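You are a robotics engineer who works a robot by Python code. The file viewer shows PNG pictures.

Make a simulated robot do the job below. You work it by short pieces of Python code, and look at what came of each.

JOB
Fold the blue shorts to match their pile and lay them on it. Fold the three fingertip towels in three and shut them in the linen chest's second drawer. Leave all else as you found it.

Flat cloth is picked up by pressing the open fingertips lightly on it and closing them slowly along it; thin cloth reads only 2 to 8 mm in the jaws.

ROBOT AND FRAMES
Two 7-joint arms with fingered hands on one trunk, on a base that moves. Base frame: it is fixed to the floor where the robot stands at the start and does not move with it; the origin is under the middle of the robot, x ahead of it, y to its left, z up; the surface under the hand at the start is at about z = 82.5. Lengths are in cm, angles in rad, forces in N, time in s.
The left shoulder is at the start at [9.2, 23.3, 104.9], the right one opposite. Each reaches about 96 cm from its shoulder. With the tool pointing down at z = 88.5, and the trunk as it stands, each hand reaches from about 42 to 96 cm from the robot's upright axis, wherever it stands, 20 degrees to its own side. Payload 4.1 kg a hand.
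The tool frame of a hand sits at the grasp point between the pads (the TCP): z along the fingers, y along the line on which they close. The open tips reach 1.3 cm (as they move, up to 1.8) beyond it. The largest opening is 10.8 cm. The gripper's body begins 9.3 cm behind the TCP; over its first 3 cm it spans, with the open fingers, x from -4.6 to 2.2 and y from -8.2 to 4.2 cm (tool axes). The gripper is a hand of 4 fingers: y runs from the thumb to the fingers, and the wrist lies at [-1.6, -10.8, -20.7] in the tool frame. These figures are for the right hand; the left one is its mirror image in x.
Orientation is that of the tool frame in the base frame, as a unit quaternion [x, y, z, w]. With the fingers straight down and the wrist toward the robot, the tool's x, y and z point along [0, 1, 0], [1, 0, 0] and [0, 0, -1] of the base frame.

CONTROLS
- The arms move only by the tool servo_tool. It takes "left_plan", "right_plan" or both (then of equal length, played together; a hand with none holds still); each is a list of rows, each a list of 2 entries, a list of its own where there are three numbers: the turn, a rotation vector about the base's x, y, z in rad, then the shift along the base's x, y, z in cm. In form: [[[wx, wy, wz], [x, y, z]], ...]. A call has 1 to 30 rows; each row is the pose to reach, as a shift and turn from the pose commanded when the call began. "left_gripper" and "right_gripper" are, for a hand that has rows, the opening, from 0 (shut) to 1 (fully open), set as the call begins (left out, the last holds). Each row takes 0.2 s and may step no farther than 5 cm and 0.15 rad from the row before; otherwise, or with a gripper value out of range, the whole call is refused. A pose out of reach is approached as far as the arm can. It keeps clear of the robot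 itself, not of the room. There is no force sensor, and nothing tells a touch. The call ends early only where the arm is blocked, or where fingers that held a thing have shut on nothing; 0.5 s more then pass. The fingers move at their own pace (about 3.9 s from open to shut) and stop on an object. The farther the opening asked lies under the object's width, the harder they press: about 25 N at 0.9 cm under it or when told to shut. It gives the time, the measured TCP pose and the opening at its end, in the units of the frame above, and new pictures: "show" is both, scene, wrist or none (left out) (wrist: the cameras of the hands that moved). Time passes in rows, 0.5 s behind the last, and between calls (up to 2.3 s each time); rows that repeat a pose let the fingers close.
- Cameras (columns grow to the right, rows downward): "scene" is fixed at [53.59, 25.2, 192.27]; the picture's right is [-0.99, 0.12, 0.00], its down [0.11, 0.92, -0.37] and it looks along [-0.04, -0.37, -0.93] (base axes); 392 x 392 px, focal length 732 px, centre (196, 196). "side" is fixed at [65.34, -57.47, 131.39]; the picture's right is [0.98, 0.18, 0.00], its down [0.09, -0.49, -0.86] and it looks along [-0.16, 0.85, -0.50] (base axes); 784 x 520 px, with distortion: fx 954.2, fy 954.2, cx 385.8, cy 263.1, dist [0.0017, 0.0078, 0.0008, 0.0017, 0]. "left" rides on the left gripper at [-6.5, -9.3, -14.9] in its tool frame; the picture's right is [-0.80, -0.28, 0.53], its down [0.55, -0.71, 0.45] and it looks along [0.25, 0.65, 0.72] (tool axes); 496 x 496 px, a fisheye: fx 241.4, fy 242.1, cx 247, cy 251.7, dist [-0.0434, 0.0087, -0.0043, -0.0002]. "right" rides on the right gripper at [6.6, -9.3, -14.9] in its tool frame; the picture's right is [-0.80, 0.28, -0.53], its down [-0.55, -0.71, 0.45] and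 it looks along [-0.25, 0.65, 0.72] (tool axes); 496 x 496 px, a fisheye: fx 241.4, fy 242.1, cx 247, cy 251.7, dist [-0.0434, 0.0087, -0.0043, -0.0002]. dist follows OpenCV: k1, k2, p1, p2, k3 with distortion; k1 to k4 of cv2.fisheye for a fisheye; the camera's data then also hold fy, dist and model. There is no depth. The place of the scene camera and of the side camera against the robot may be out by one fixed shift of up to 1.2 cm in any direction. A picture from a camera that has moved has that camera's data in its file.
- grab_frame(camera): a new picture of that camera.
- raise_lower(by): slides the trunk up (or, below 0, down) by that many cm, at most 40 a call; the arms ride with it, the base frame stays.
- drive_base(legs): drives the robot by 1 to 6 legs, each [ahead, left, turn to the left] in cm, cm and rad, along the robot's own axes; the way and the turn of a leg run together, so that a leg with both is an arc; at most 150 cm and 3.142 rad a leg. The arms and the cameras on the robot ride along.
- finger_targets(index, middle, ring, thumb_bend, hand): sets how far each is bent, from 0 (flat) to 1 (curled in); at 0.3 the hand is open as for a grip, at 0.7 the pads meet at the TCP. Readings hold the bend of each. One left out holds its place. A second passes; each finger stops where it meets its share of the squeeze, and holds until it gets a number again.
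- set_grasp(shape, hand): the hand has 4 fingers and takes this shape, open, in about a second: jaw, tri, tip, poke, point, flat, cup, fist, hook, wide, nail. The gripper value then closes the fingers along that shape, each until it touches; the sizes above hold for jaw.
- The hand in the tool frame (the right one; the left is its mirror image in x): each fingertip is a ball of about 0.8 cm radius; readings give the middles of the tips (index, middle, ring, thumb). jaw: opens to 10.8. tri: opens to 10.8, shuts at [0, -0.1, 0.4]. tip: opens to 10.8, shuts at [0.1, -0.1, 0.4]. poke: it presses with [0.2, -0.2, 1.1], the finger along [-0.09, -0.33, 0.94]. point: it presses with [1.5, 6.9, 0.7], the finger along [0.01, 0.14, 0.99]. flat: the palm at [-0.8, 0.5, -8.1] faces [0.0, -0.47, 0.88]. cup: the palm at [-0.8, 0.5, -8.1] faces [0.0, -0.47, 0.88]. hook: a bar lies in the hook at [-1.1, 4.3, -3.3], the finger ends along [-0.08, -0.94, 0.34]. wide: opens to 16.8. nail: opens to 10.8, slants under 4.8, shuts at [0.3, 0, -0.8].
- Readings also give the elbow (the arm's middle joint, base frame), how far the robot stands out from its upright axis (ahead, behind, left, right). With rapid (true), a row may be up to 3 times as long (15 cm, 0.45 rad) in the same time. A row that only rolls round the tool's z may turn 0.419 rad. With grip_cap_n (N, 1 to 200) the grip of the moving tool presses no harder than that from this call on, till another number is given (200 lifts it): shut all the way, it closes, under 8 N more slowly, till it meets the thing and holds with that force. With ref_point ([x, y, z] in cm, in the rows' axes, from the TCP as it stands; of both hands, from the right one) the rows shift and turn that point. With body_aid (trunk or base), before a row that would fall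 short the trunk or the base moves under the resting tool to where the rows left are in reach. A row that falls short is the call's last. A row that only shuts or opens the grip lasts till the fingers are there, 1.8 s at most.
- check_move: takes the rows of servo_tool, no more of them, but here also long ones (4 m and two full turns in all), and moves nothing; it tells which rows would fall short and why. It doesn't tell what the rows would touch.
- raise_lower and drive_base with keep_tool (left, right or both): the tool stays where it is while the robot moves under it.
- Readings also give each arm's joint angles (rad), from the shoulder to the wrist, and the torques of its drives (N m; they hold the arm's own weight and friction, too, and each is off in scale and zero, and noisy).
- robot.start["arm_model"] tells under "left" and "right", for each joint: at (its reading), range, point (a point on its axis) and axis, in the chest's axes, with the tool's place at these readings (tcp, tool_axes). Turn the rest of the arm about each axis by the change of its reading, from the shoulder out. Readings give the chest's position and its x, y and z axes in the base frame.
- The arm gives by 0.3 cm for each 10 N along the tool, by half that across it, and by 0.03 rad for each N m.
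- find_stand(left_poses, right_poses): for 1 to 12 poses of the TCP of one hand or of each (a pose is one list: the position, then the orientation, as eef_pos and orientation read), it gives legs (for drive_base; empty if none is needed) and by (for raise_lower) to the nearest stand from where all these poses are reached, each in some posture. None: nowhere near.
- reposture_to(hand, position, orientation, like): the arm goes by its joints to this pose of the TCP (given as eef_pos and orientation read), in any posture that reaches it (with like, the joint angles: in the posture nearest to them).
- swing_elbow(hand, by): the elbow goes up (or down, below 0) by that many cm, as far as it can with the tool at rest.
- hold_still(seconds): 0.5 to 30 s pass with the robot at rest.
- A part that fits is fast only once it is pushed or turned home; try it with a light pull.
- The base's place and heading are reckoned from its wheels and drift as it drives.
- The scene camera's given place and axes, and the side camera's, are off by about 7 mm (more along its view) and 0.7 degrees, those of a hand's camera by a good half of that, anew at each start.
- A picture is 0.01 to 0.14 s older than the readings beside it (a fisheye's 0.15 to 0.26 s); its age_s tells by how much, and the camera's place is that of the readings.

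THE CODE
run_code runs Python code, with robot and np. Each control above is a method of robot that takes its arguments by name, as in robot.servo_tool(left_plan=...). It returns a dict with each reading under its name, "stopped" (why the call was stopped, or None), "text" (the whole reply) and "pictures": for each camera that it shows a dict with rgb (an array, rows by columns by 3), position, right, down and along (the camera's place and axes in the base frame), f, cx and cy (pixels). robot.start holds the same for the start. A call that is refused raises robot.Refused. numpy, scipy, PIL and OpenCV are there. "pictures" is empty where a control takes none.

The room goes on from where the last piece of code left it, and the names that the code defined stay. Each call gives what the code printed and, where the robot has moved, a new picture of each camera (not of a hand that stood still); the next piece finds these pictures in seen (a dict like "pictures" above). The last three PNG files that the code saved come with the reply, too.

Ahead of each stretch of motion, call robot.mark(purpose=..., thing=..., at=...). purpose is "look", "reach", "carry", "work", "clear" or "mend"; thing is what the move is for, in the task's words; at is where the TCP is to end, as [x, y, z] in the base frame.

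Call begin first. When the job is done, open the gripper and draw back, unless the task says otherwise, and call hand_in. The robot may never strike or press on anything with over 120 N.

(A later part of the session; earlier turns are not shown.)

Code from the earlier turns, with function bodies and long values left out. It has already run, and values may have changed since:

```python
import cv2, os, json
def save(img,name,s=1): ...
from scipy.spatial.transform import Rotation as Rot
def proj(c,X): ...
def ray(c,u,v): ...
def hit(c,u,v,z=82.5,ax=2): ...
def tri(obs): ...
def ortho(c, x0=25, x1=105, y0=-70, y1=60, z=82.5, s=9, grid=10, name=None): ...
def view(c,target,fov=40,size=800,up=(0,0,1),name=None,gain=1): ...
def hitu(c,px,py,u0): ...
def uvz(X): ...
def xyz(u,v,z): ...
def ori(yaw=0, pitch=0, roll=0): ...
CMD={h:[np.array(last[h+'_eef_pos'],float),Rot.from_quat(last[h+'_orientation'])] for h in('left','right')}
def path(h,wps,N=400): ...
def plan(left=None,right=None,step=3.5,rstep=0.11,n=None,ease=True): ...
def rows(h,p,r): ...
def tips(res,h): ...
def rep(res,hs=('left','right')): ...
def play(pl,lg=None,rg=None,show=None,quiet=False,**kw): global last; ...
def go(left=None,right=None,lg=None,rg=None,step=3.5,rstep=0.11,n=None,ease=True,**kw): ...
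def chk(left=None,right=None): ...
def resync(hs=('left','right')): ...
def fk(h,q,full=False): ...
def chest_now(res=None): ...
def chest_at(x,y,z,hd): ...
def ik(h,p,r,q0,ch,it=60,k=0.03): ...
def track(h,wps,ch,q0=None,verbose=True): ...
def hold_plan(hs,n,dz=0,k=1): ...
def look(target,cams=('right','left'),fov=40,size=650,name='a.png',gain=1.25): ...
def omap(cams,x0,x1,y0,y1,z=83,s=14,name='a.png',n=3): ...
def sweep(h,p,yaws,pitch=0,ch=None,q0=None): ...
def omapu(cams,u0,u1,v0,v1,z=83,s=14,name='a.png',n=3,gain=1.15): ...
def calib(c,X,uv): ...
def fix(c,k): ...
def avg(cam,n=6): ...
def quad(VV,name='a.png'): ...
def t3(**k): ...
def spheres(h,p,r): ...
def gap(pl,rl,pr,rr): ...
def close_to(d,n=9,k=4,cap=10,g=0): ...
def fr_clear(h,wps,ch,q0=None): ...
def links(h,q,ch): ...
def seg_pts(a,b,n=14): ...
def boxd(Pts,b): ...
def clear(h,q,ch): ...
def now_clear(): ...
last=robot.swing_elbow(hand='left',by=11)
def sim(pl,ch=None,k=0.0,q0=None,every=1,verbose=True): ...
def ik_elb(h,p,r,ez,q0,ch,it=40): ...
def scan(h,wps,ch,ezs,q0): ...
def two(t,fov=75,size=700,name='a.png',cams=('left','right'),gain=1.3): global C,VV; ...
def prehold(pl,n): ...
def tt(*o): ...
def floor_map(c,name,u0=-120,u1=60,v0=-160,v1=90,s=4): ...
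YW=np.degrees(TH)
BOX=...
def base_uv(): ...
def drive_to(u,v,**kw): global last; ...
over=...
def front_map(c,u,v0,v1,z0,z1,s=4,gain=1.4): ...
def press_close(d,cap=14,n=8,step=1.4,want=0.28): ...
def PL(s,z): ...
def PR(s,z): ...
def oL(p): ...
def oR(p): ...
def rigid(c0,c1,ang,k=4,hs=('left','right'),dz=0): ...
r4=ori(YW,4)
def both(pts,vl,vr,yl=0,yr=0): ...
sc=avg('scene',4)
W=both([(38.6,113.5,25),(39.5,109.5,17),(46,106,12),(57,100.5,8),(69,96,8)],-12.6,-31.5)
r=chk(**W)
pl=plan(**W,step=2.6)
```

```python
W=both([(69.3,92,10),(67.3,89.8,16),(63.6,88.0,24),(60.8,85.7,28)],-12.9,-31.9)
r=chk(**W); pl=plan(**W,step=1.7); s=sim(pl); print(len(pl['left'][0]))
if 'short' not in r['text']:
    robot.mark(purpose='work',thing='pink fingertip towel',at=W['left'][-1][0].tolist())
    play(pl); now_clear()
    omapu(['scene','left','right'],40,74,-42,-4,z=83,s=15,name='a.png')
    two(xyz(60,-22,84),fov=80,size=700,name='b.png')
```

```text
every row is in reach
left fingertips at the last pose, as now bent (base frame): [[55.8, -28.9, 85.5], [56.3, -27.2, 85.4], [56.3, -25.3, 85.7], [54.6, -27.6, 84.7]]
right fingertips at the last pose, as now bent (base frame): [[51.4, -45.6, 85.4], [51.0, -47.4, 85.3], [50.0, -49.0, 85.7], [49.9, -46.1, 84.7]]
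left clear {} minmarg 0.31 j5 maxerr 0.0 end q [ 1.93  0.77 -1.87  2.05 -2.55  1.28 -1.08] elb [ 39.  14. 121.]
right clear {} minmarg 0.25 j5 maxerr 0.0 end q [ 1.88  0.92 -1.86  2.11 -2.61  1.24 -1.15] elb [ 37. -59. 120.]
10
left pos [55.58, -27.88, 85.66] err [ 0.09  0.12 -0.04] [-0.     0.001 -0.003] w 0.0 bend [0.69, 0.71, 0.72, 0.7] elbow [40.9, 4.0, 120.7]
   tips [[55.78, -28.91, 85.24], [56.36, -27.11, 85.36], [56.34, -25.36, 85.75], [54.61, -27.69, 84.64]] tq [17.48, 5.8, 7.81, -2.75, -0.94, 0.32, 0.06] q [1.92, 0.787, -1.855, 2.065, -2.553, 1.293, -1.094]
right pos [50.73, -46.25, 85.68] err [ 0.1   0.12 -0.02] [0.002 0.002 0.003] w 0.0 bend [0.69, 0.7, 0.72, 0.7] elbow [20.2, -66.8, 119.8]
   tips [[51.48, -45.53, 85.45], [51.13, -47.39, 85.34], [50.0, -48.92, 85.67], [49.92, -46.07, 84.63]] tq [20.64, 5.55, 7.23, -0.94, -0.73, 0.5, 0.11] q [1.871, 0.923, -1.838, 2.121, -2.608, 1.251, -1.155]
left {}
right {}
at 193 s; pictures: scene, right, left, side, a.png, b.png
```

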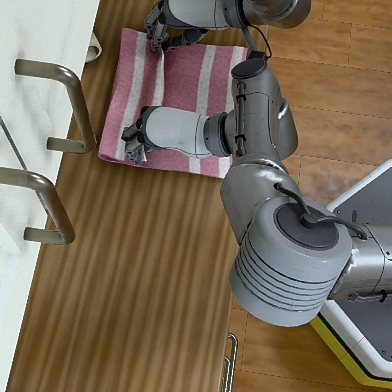

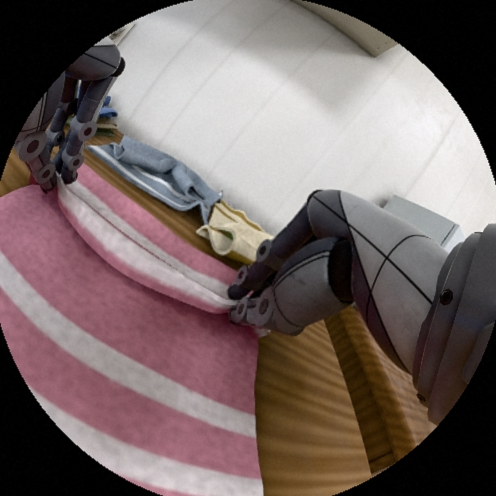

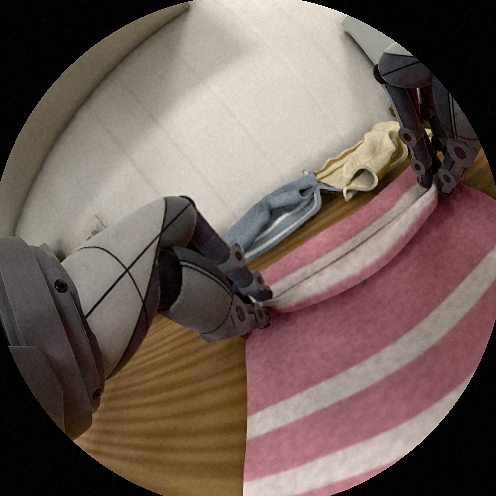

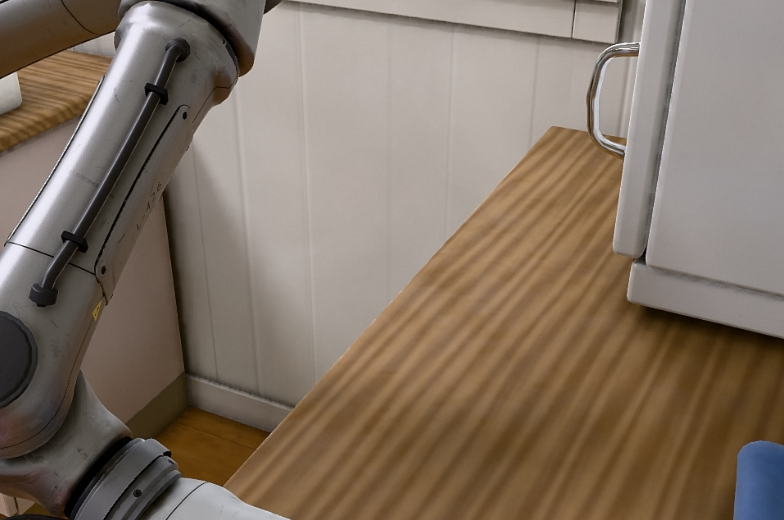

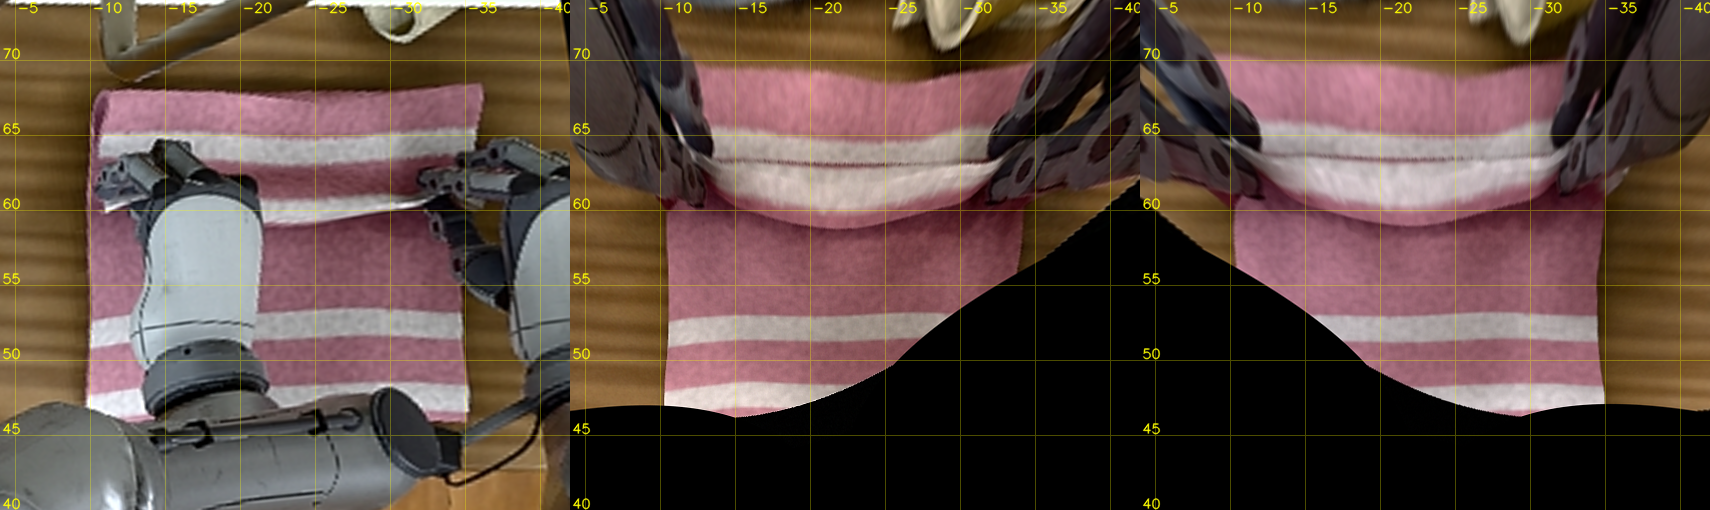

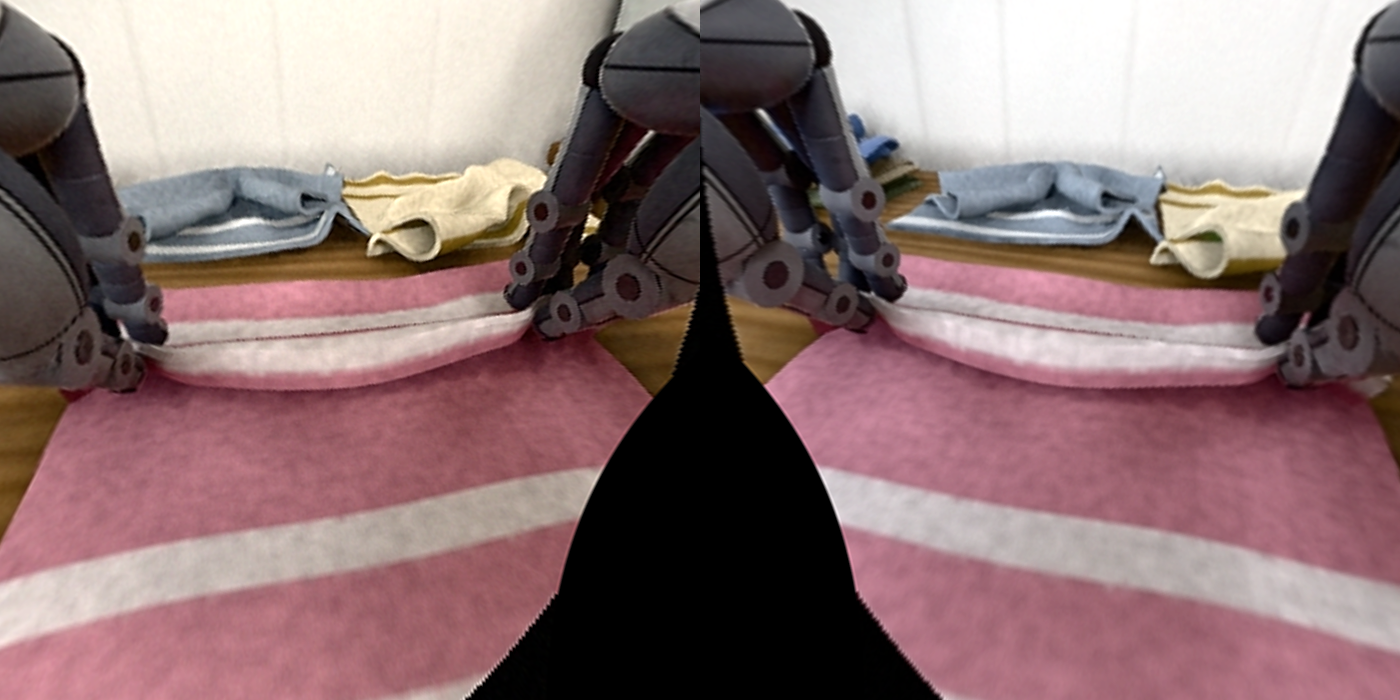

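```python
def cat(*pls):
    return {h:(np.vstack([p[h][0] for p in pls]),Rot.concatenate([p[h][1] for p in pls])) for h in pls[0]}
def offs(ds,hs=('left','right')):
    return {h:(np.array([CMD[h][0]+xyz(*d) for d in ds]),Rot.concatenate([CMD[h][1]]*len(ds))) for h in hs}
def plan_after(pl0,**k):
    old={h:list(CMD[h]) for h in CMD}
    for h,(p,r) in pl0.items(): CMD[h]=[p[-1].copy(),r[len(p)-1]]
    try: pl=plan(**k)
    finally:
        for h in old: CMD[h]=old[h]
    return cat(pl0,pl)
p0=offs([(0,0,0),(0,0,0.1),(0,0,0.35),(0,0,0.8),(0,0,1.7)])
W=both([(59.5,90.5,22),(53,91,12),(47.4,88,4)],-12.9,-32.1)
pl=plan_after(p0,**W,step=2.6); s=sim(pl); r=chk(**W)
robot.mark(purpose='reach',thing='pink fingertip towel',at=W['left'][-1][0].tolist())
play(pl,lg=0.335,rg=0.335)
over('a.png',z=82.7)
omapu(['scene','left','right'],40,74,-42,-4,z=83,s=15,name='b.png')
two(xyz(58,-22,84),fov=80,size=700,name='c.png')
```

```text
left clear {} minmarg 0.31 j5 maxerr 0.0 end q [ 2.06  0.9  -1.79  2.18 -1.96  1.18 -1.3 ] elb [ 35.  17. 126.]
right clear {} minmarg 0.25 j5 maxerr 0.0 end q [ 2.05  1.05 -1.83  2.24 -2.    1.13 -1.39] elb [ 32. -62. 125.]
every row is in reach
left fingertips at the last pose, as now bent (base frame): [[42.7, -25.4, 87.5], [43.3, -23.7, 87.5], [43.4, -21.9, 88.0], [41.4, -24.2, 87.5]]
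right fingertips at the last pose, as now bent (base frame): [[38.4, -42.3, 87.5], [37.9, -44.2, 87.4], [37.0, -45.8, 88.0], [36.6, -42.8, 87.4]]
left pos [42.64, -24.42, 87.95] err [ 0.11  0.16 -0.05] [-0.001  0.     0.   ] w 3.64 bend [0.56, 0.57, 0.56, 0.55] elbow [37.8, 7.5, 126.0]
   tips [[44.92, -26.03, 87.58], [45.45, -24.09, 87.73], [45.83, -22.49, 88.0], [40.06, -23.51, 87.51]] tq [14.74, 3.95, 7.91, -2.74, -0.23, 0.09, 0.1] q [2.063, 0.904, -1.791, 2.189, -1.97, 1.18, -1.292]
right pos [37.71, -43.11, 88.02] err [0.08 0.03 0.02] [ 0.001 -0.003  0.001] w 3.64 bend [0.57, 0.56, 0.57, 0.57] elbow [15.0, -67.9, 125.6]
   tips [[40.47, -43.02, 87.74], [40.02, -44.74, 87.81], [39.47, -46.45, 88.15], [35.2, -42.68, 87.53]] tq [17.17, 3.86, 6.26, -1.85, -0.15, 0.08, 0.14] q [2.054, 1.049, -1.831, 2.246, -2.002, 1.134, -1.375]
at 197 s; pictures: scene, right, left, side, a.png, b.png, c.png
```

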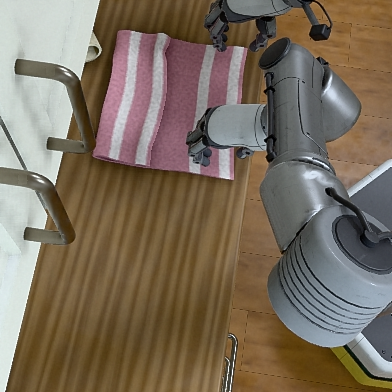

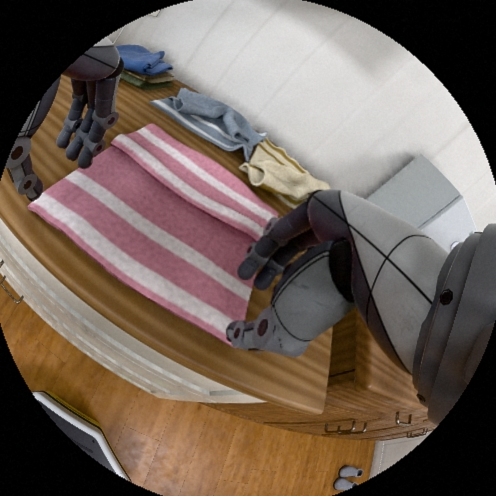

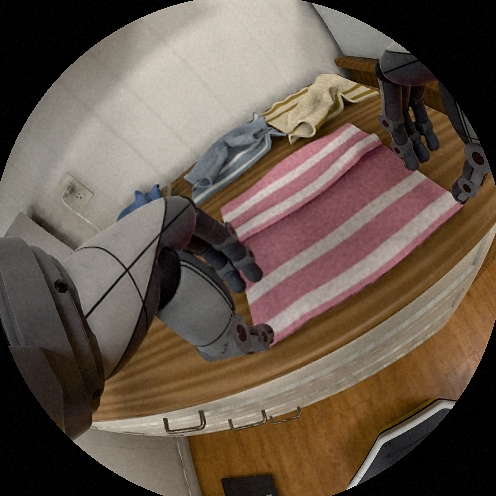

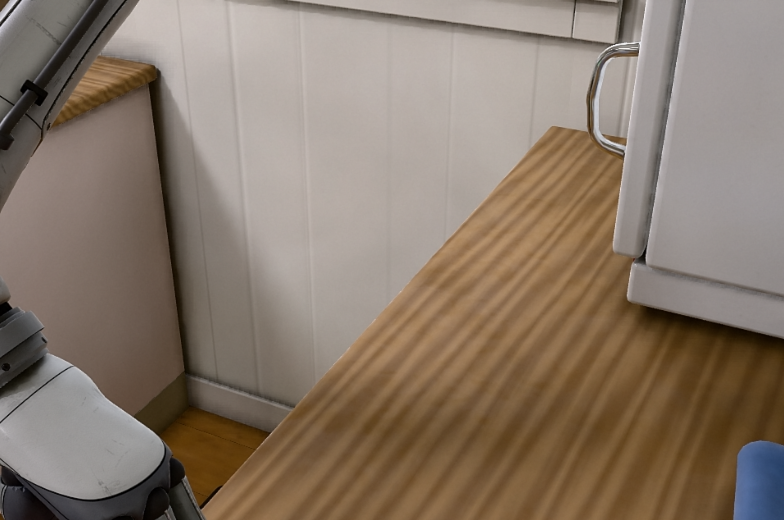

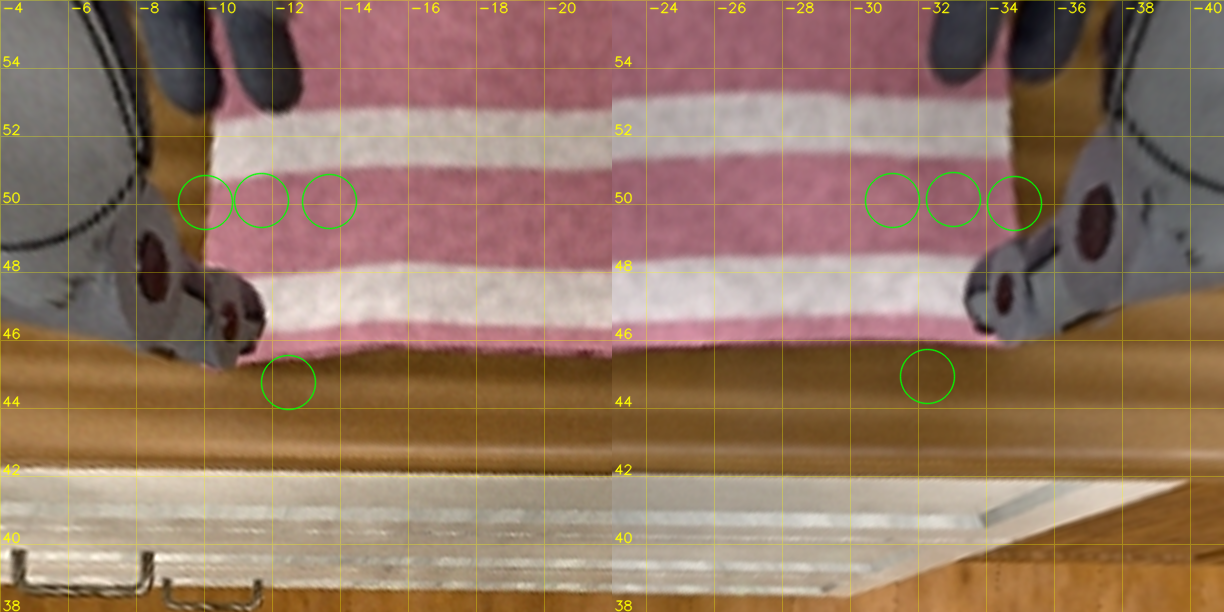

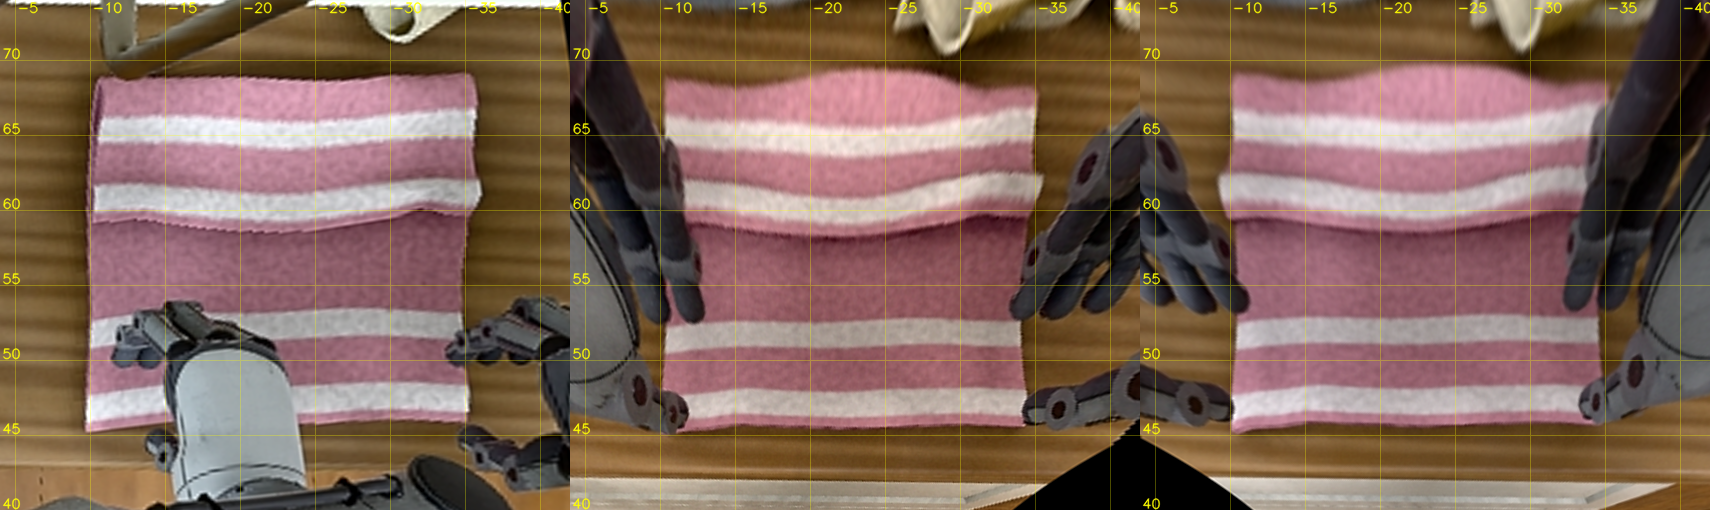

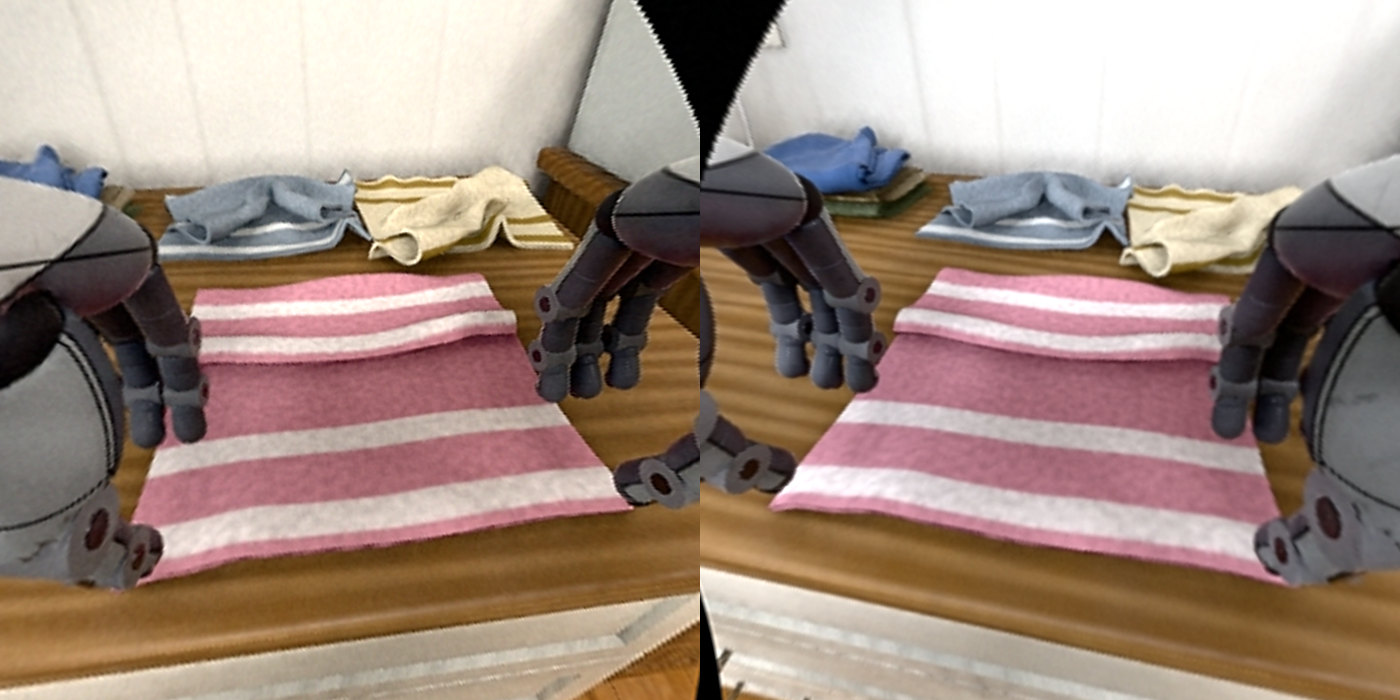

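```python
def pinch(gL,gR,rl=None,rr=None,cap=9,**kw):
    rl=rl or r4; rr=rr or r4
    go(left=[(gL,rl)],right=[(gR,rr)],step=1.4,quiet=True,**kw)
    e={h:last[h+'_eef_pos'][2]-CMD[h][0][2] for h in('left','right')}; print(e)
    close_to({h:(CMD[h][0]+[0,0,min(0,max(-0.35,e[h]-0.28))],CMD[h][1]) for h in e},n=8,k=1,cap=cap)
def look4(fov=35):
    look({'left':CMD['left'][0],'right':CMD['left'][0],'left2':CMD['right'][0],'right2':CMD['right'][0]},fov=fov,size=500,name='a.png')
gL=xyz(47.1,-13.2,83.68); gR=xyz(47.4,-31.9,83.68)
W=both([(48.6,88,2),(52,91,-5),(57,92,-14),(62,90.4,-24),(66,86.5,-30)],-13.1,-32.0)
r=chk(**W); s=sim(plan(**W,step=1.8))
robot.mark(purpose='reach',thing='pink fingertip towel',at=gL.tolist())
pinch(gL,gR); look4()
```

```text
every row is in reach
left fingertips at the last pose, as now bent (base frame): [[62.2, -30.8, 84.7], [62.8, -29.0, 84.8], [63.4, -27.4, 85.1], [58.2, -28.6, 87.6]]
right fingertips at the last pose, as now bent (base frame): [[57.9, -47.5, 84.9], [57.4, -49.2, 84.9], [57.2, -51.0, 85.2], [53.3, -47.3, 87.5]]
left clear {} minmarg 0.40 j4 maxerr 0.0 end q [ 1.76  0.62 -1.75  0.94 -1.18  1.31 -2.53] elb [ 42.  10. 114.]
right clear {} minmarg 0.34 j4 maxerr 0.0 end q [ 1.76  0.72 -1.8   1.   -1.15  1.28 -2.59] elb [ 41. -53. 115.]
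{'left': np.float64(0.29999999999999716), 'right': np.float64(0.28999999999999204)}
left pos [42.27, -24.74, 83.99] err [0.1  0.05 0.31] [-0.004 -0.002  0.   ] w 0.0 bend [0.7, 0.71, 0.72, 0.7] elbow [39.3, 5.4, 123.8]
   tips [[42.36, -25.69, 83.58], [42.89, -23.84, 83.63], [42.96, -22.1, 83.9], [41.1, -24.37, 83.52]] tq [12.2, 3.2, 4.8, -1.37, 0.81, 0.08, -0.07] q [2.0, 0.838, -1.819, 2.201, -2.073, 1.192, -1.19]
right pos [37.79, -42.83, 83.99] err [0.11 0.12 0.31] [ 0.001 -0.006  0.001] w 0.0 bend [0.7, 0.7, 0.71, 0.7] elbow [17.6, -67.1, 123.4]
   tips [[38.57, -42.06, 83.52], [38.12, -43.95, 83.59], [37.18, -45.45, 83.98], [36.75, -42.59, 83.48]] tq [14.97, 3.23, 4.26, 0.45, 0.35, 0.02, 0.07] q [1.981, 0.986, -1.854, 2.257, -2.119, 1.147, -1.272]
at 202 s; pictures: scene, right, left, side, a.png
```

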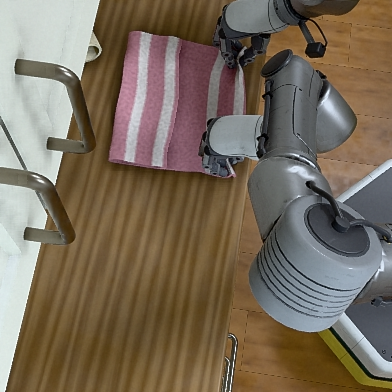

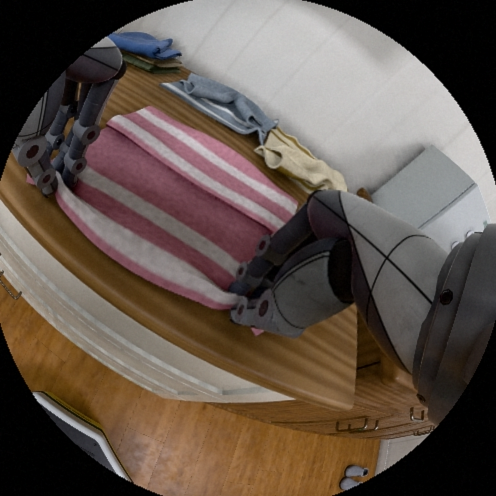

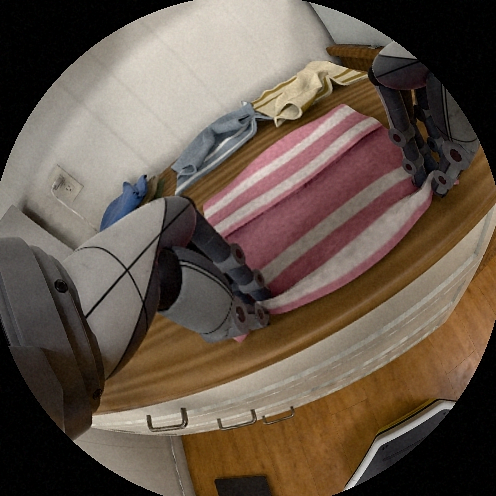

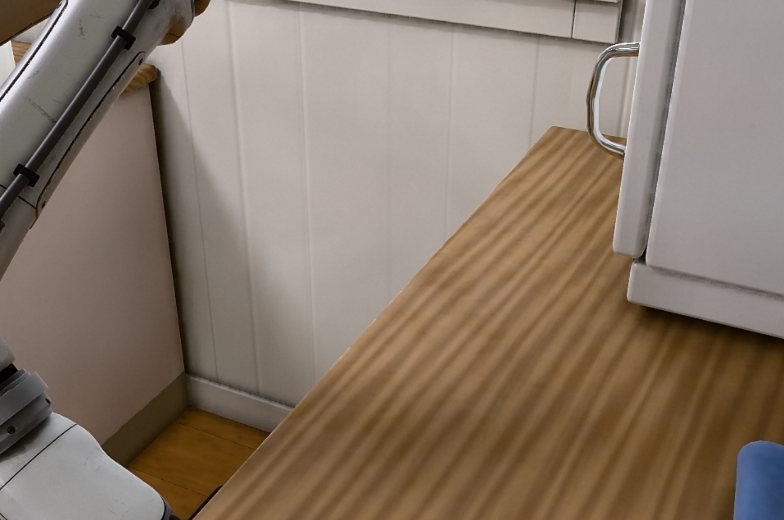

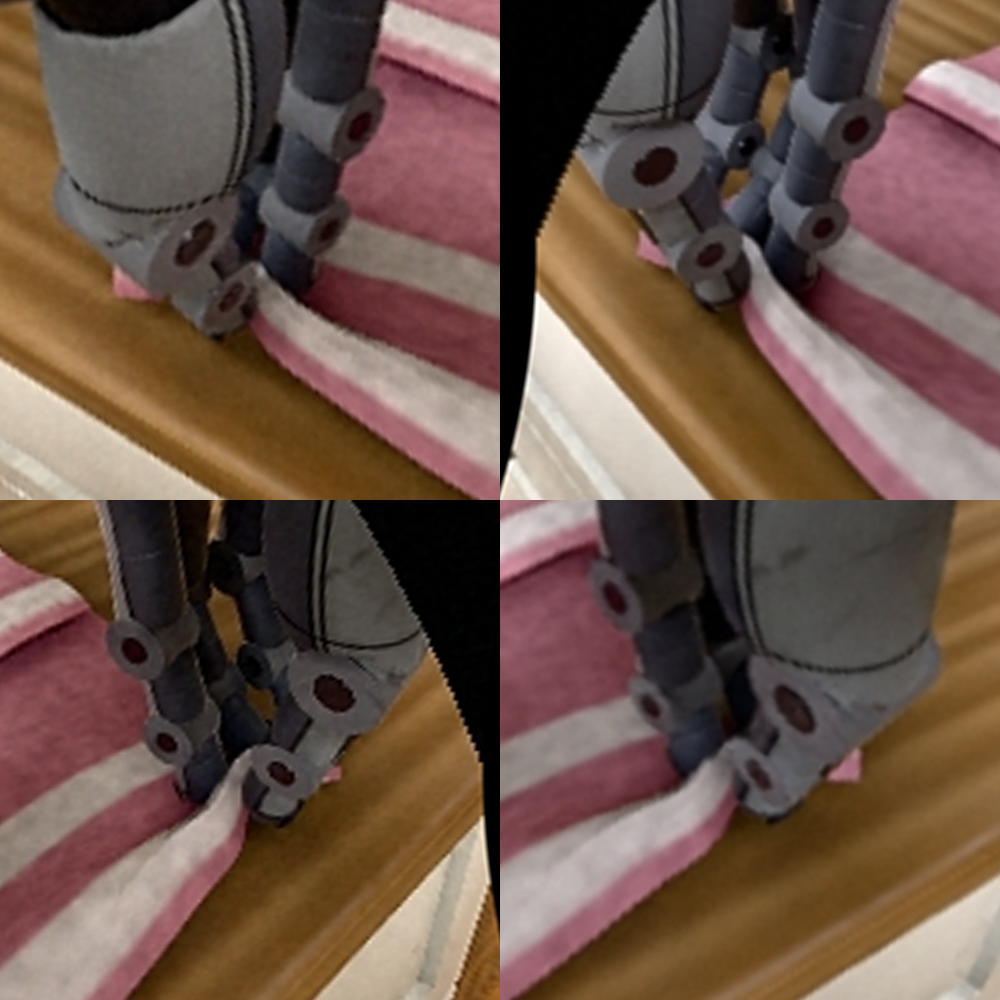

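```python
omapu(['scene'],40,74,-42,-4,z=83.3,s=22,name='a.png')
```

```text
at 202 s; pictures: a.png
```

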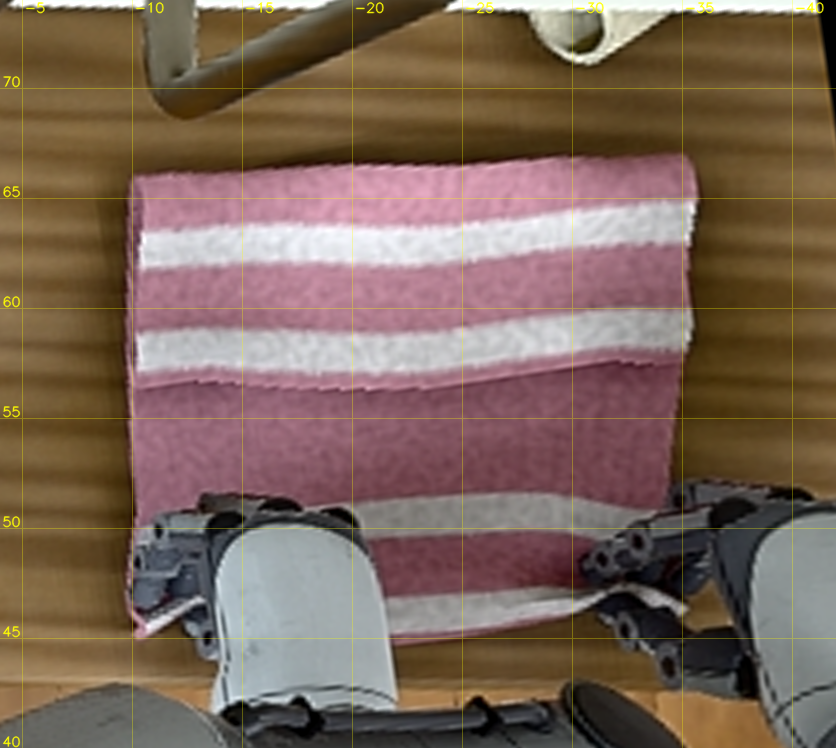

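```python
def both2(pts,vl,vr,dl=0,dr=0):
    n=len(pts)
    return dict(left=[(xyz(u+dl*(i+1)/n,vl,z),ori(YW,p)) for i,(u,z,p) in enumerate(pts)],right=[(xyz(u+dr*(i+1)/n,vr,z),ori(YW,p)) for i,(u,z,p) in enumerate(pts)])
W=both2([(48.0,87.5,2),(50.8,90.5,-5),(55.3,91.7,-14),(60,90.3,-24),(64,86.6,-30)],-13.2,-32.1,-0.4,0.4)
r=chk(**W); pl=plan(**W,step=1.8); s=sim(pl)
robot.mark(purpose='work',thing='pink fingertip towel',at=W['left'][-1][0].tolist())
play(pl); now_clear()
omapu(['scene','left','right'],40,74,-42,-4,z=83.5,s=15,name='a.png')
two(xyz(61,-22,84),fov=80,size=700,name='b.png')
```

```text
every row is in reach
left fingertips at the last pose, as now bent (base frame): [[58.0, -29.8, 86.0], [58.6, -28.0, 86.0], [58.9, -26.3, 86.6], [57.0, -28.6, 86.8]]
right fingertips at the last pose, as now bent (base frame): [[54.5, -46.6, 85.9], [54.1, -48.5, 86.0], [53.5, -50.2, 86.6], [53.0, -47.2, 86.8]]
left clear {} minmarg 0.34 j4 maxerr 0.0 end q [ 1.78  0.67 -1.76  1.07 -1.19  1.28 -2.46] elb [ 41.  11. 115.]
right clear {} minmarg 0.28 j4 maxerr 0.0 end q [ 1.78  0.75 -1.82  1.09 -1.15  1.26 -2.55] elb [ 40. -54. 116.]
left pos [58.21, -28.91, 86.57] err [ 0.09  0.1  -0.03] [-0.006  0.001  0.   ] w 0.0 bend [0.7, 0.71, 0.72, 0.7] elbow [42.8, 1.3, 115.4]
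   tips [[58.06, -29.74, 86.05], [58.56, -28.02, 86.04], [58.86, -26.26, 86.49], [56.99, -28.55, 86.92]] tq [21.82, 9.27, 8.08, -3.25, 0.82, -0.06, 0.03] q [1.777, 0.686, -1.733, 1.105, -1.211, 1.288, -2.436]
right pos [54.09, -47.36, 86.55] err [ 0.03  0.13 -0.05] [-0.001  0.005  0.   ] w 0.0 bend [0.7, 0.7, 0.71, 0.7] elbow [24.7, -63.3, 115.8]
   tips [[54.41, -46.56, 85.9], [53.92, -48.24, 85.97], [53.47, -49.98, 86.51], [52.77, -47.02, 86.74]] tq [26.37, 9.2, 7.2, -2.07, 0.64, -0.17, 0.15] q [1.777, 0.763, -1.782, 1.112, -1.182, 1.272, -2.527]
left {}
right {}
at 206 s; pictures: scene, right, left, side, a.png, b.png
```

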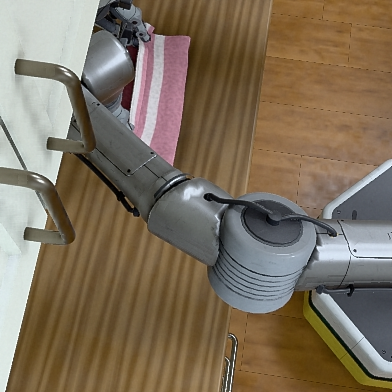

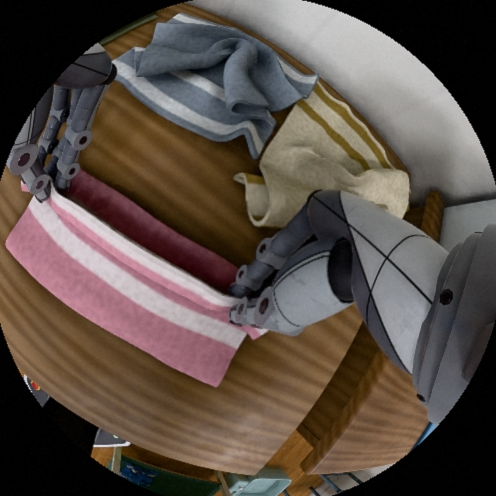

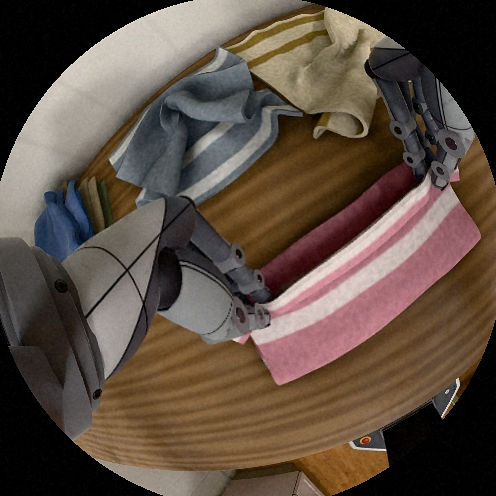

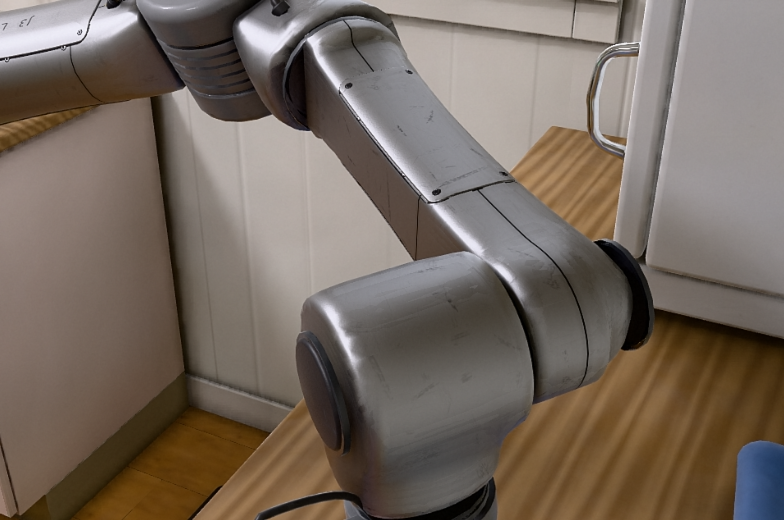

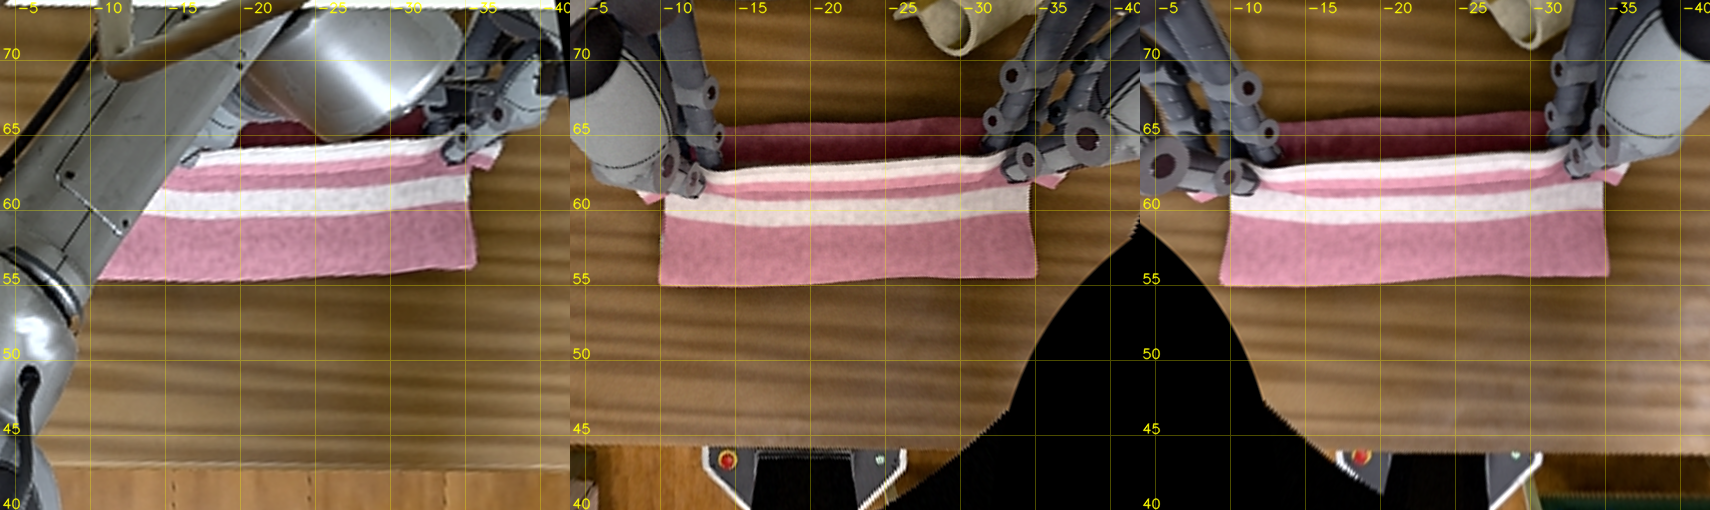

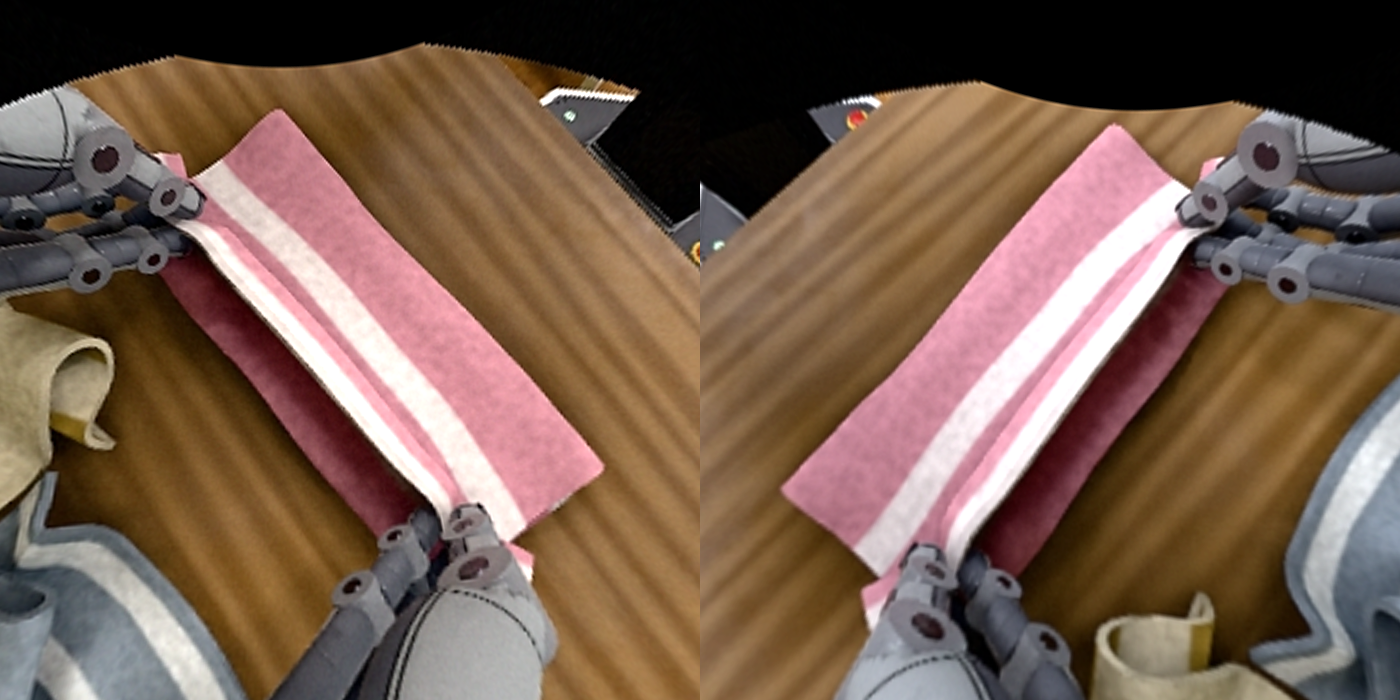

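```python
print(BOX)
p0=offs([(0,0,0),(0.1,0,0.15),(0.4,0,0.45),(0.9,0,0.9),(1.5,0,1.7)])
W=both2([(65.5,91,-24),(60,95,-8)],-13.2,-32.1,-0.4,0.4)
pl=plan_after(p0,**W,step=2.6); s=sim(pl)
robot.mark(purpose='clear',thing='pink fingertip towel',at=W['left'][-1][0].tolist())
play(pl,lg=0.3,rg=0.45)
omapu(['scene','left','right'],40,74,-42,-4,z=83.5,s=15,name='a.png')
two(xyz(61,-22,84),fov=70,size=700,name='b.png')
```

```text
{'fridge': ([62, 40, 82], [98, 68, 116.5]), 'fhandle': ([57, 43, 95], [64, 51, 112]), 'cab': ([60.5, -48, 133], [98, 63, 200]), 'cabhandle': ([56.5, -5, 136], [62, 26, 160]), 'counter': ([42.7, -50, 0], [98, 82, 82.5]), 'wall': ([97.5, -300, 0], [120, 300, 250]), 'table': ([45, -200, 78], [98, -54, 86]), 'oven': ([71, -100, 86], [98, -56.5, 112])}
left clear {} minmarg 0.50 j7 maxerr 0.0 end q [ 2.02  0.88 -1.77  1.57 -1.49  1.11 -2.03] elb [ 36.  17. 125.]
right clear {} minmarg 0.41 j7 maxerr 0.0 end q [ 2.01  0.99 -1.81  1.59 -1.47  1.07 -2.14] elb [ 34. -60. 124.]
left pos [54.23, -27.89, 95.02] err [-0.02  0.1   0.02] [-0.005  0.005 -0.001] w 3.25 bend [0.58, 0.58, 0.58, 0.58] elbow [38.4, 7.2, 124.9]
   tips [[56.24, -29.3, 94.27], [56.75, -27.48, 94.27], [57.32, -25.85, 94.66], [51.76, -27.05, 95.11]] tq [18.74, 4.93, 8.89, -3.6, 0.49, -0.16, 0.12] q [2.028, 0.89, -1.775, 1.588, -1.48, 1.107, -2.032]
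right pos [50.23, -46.44, 95.09] err [0.03 0.02 0.09] [0.003 0.001 0.001] w 4.83 bend [0.52, 0.52, 0.52, 0.54] elbow [16.9, -66.7, 124.8]
   tips [[53.37, -46.41, 94.26], [53.01, -48.14, 94.25], [52.56, -49.98, 94.61], [46.96, -45.84, 95.25]] tq [21.89, 5.42, 8.37, -2.26, 0.54, -0.3, 0.17] q [2.025, 0.991, -1.82, 1.602, -1.461, 1.068, -2.135]
at 210 s; pictures: scene, right, left, side, a.png, b.png
```

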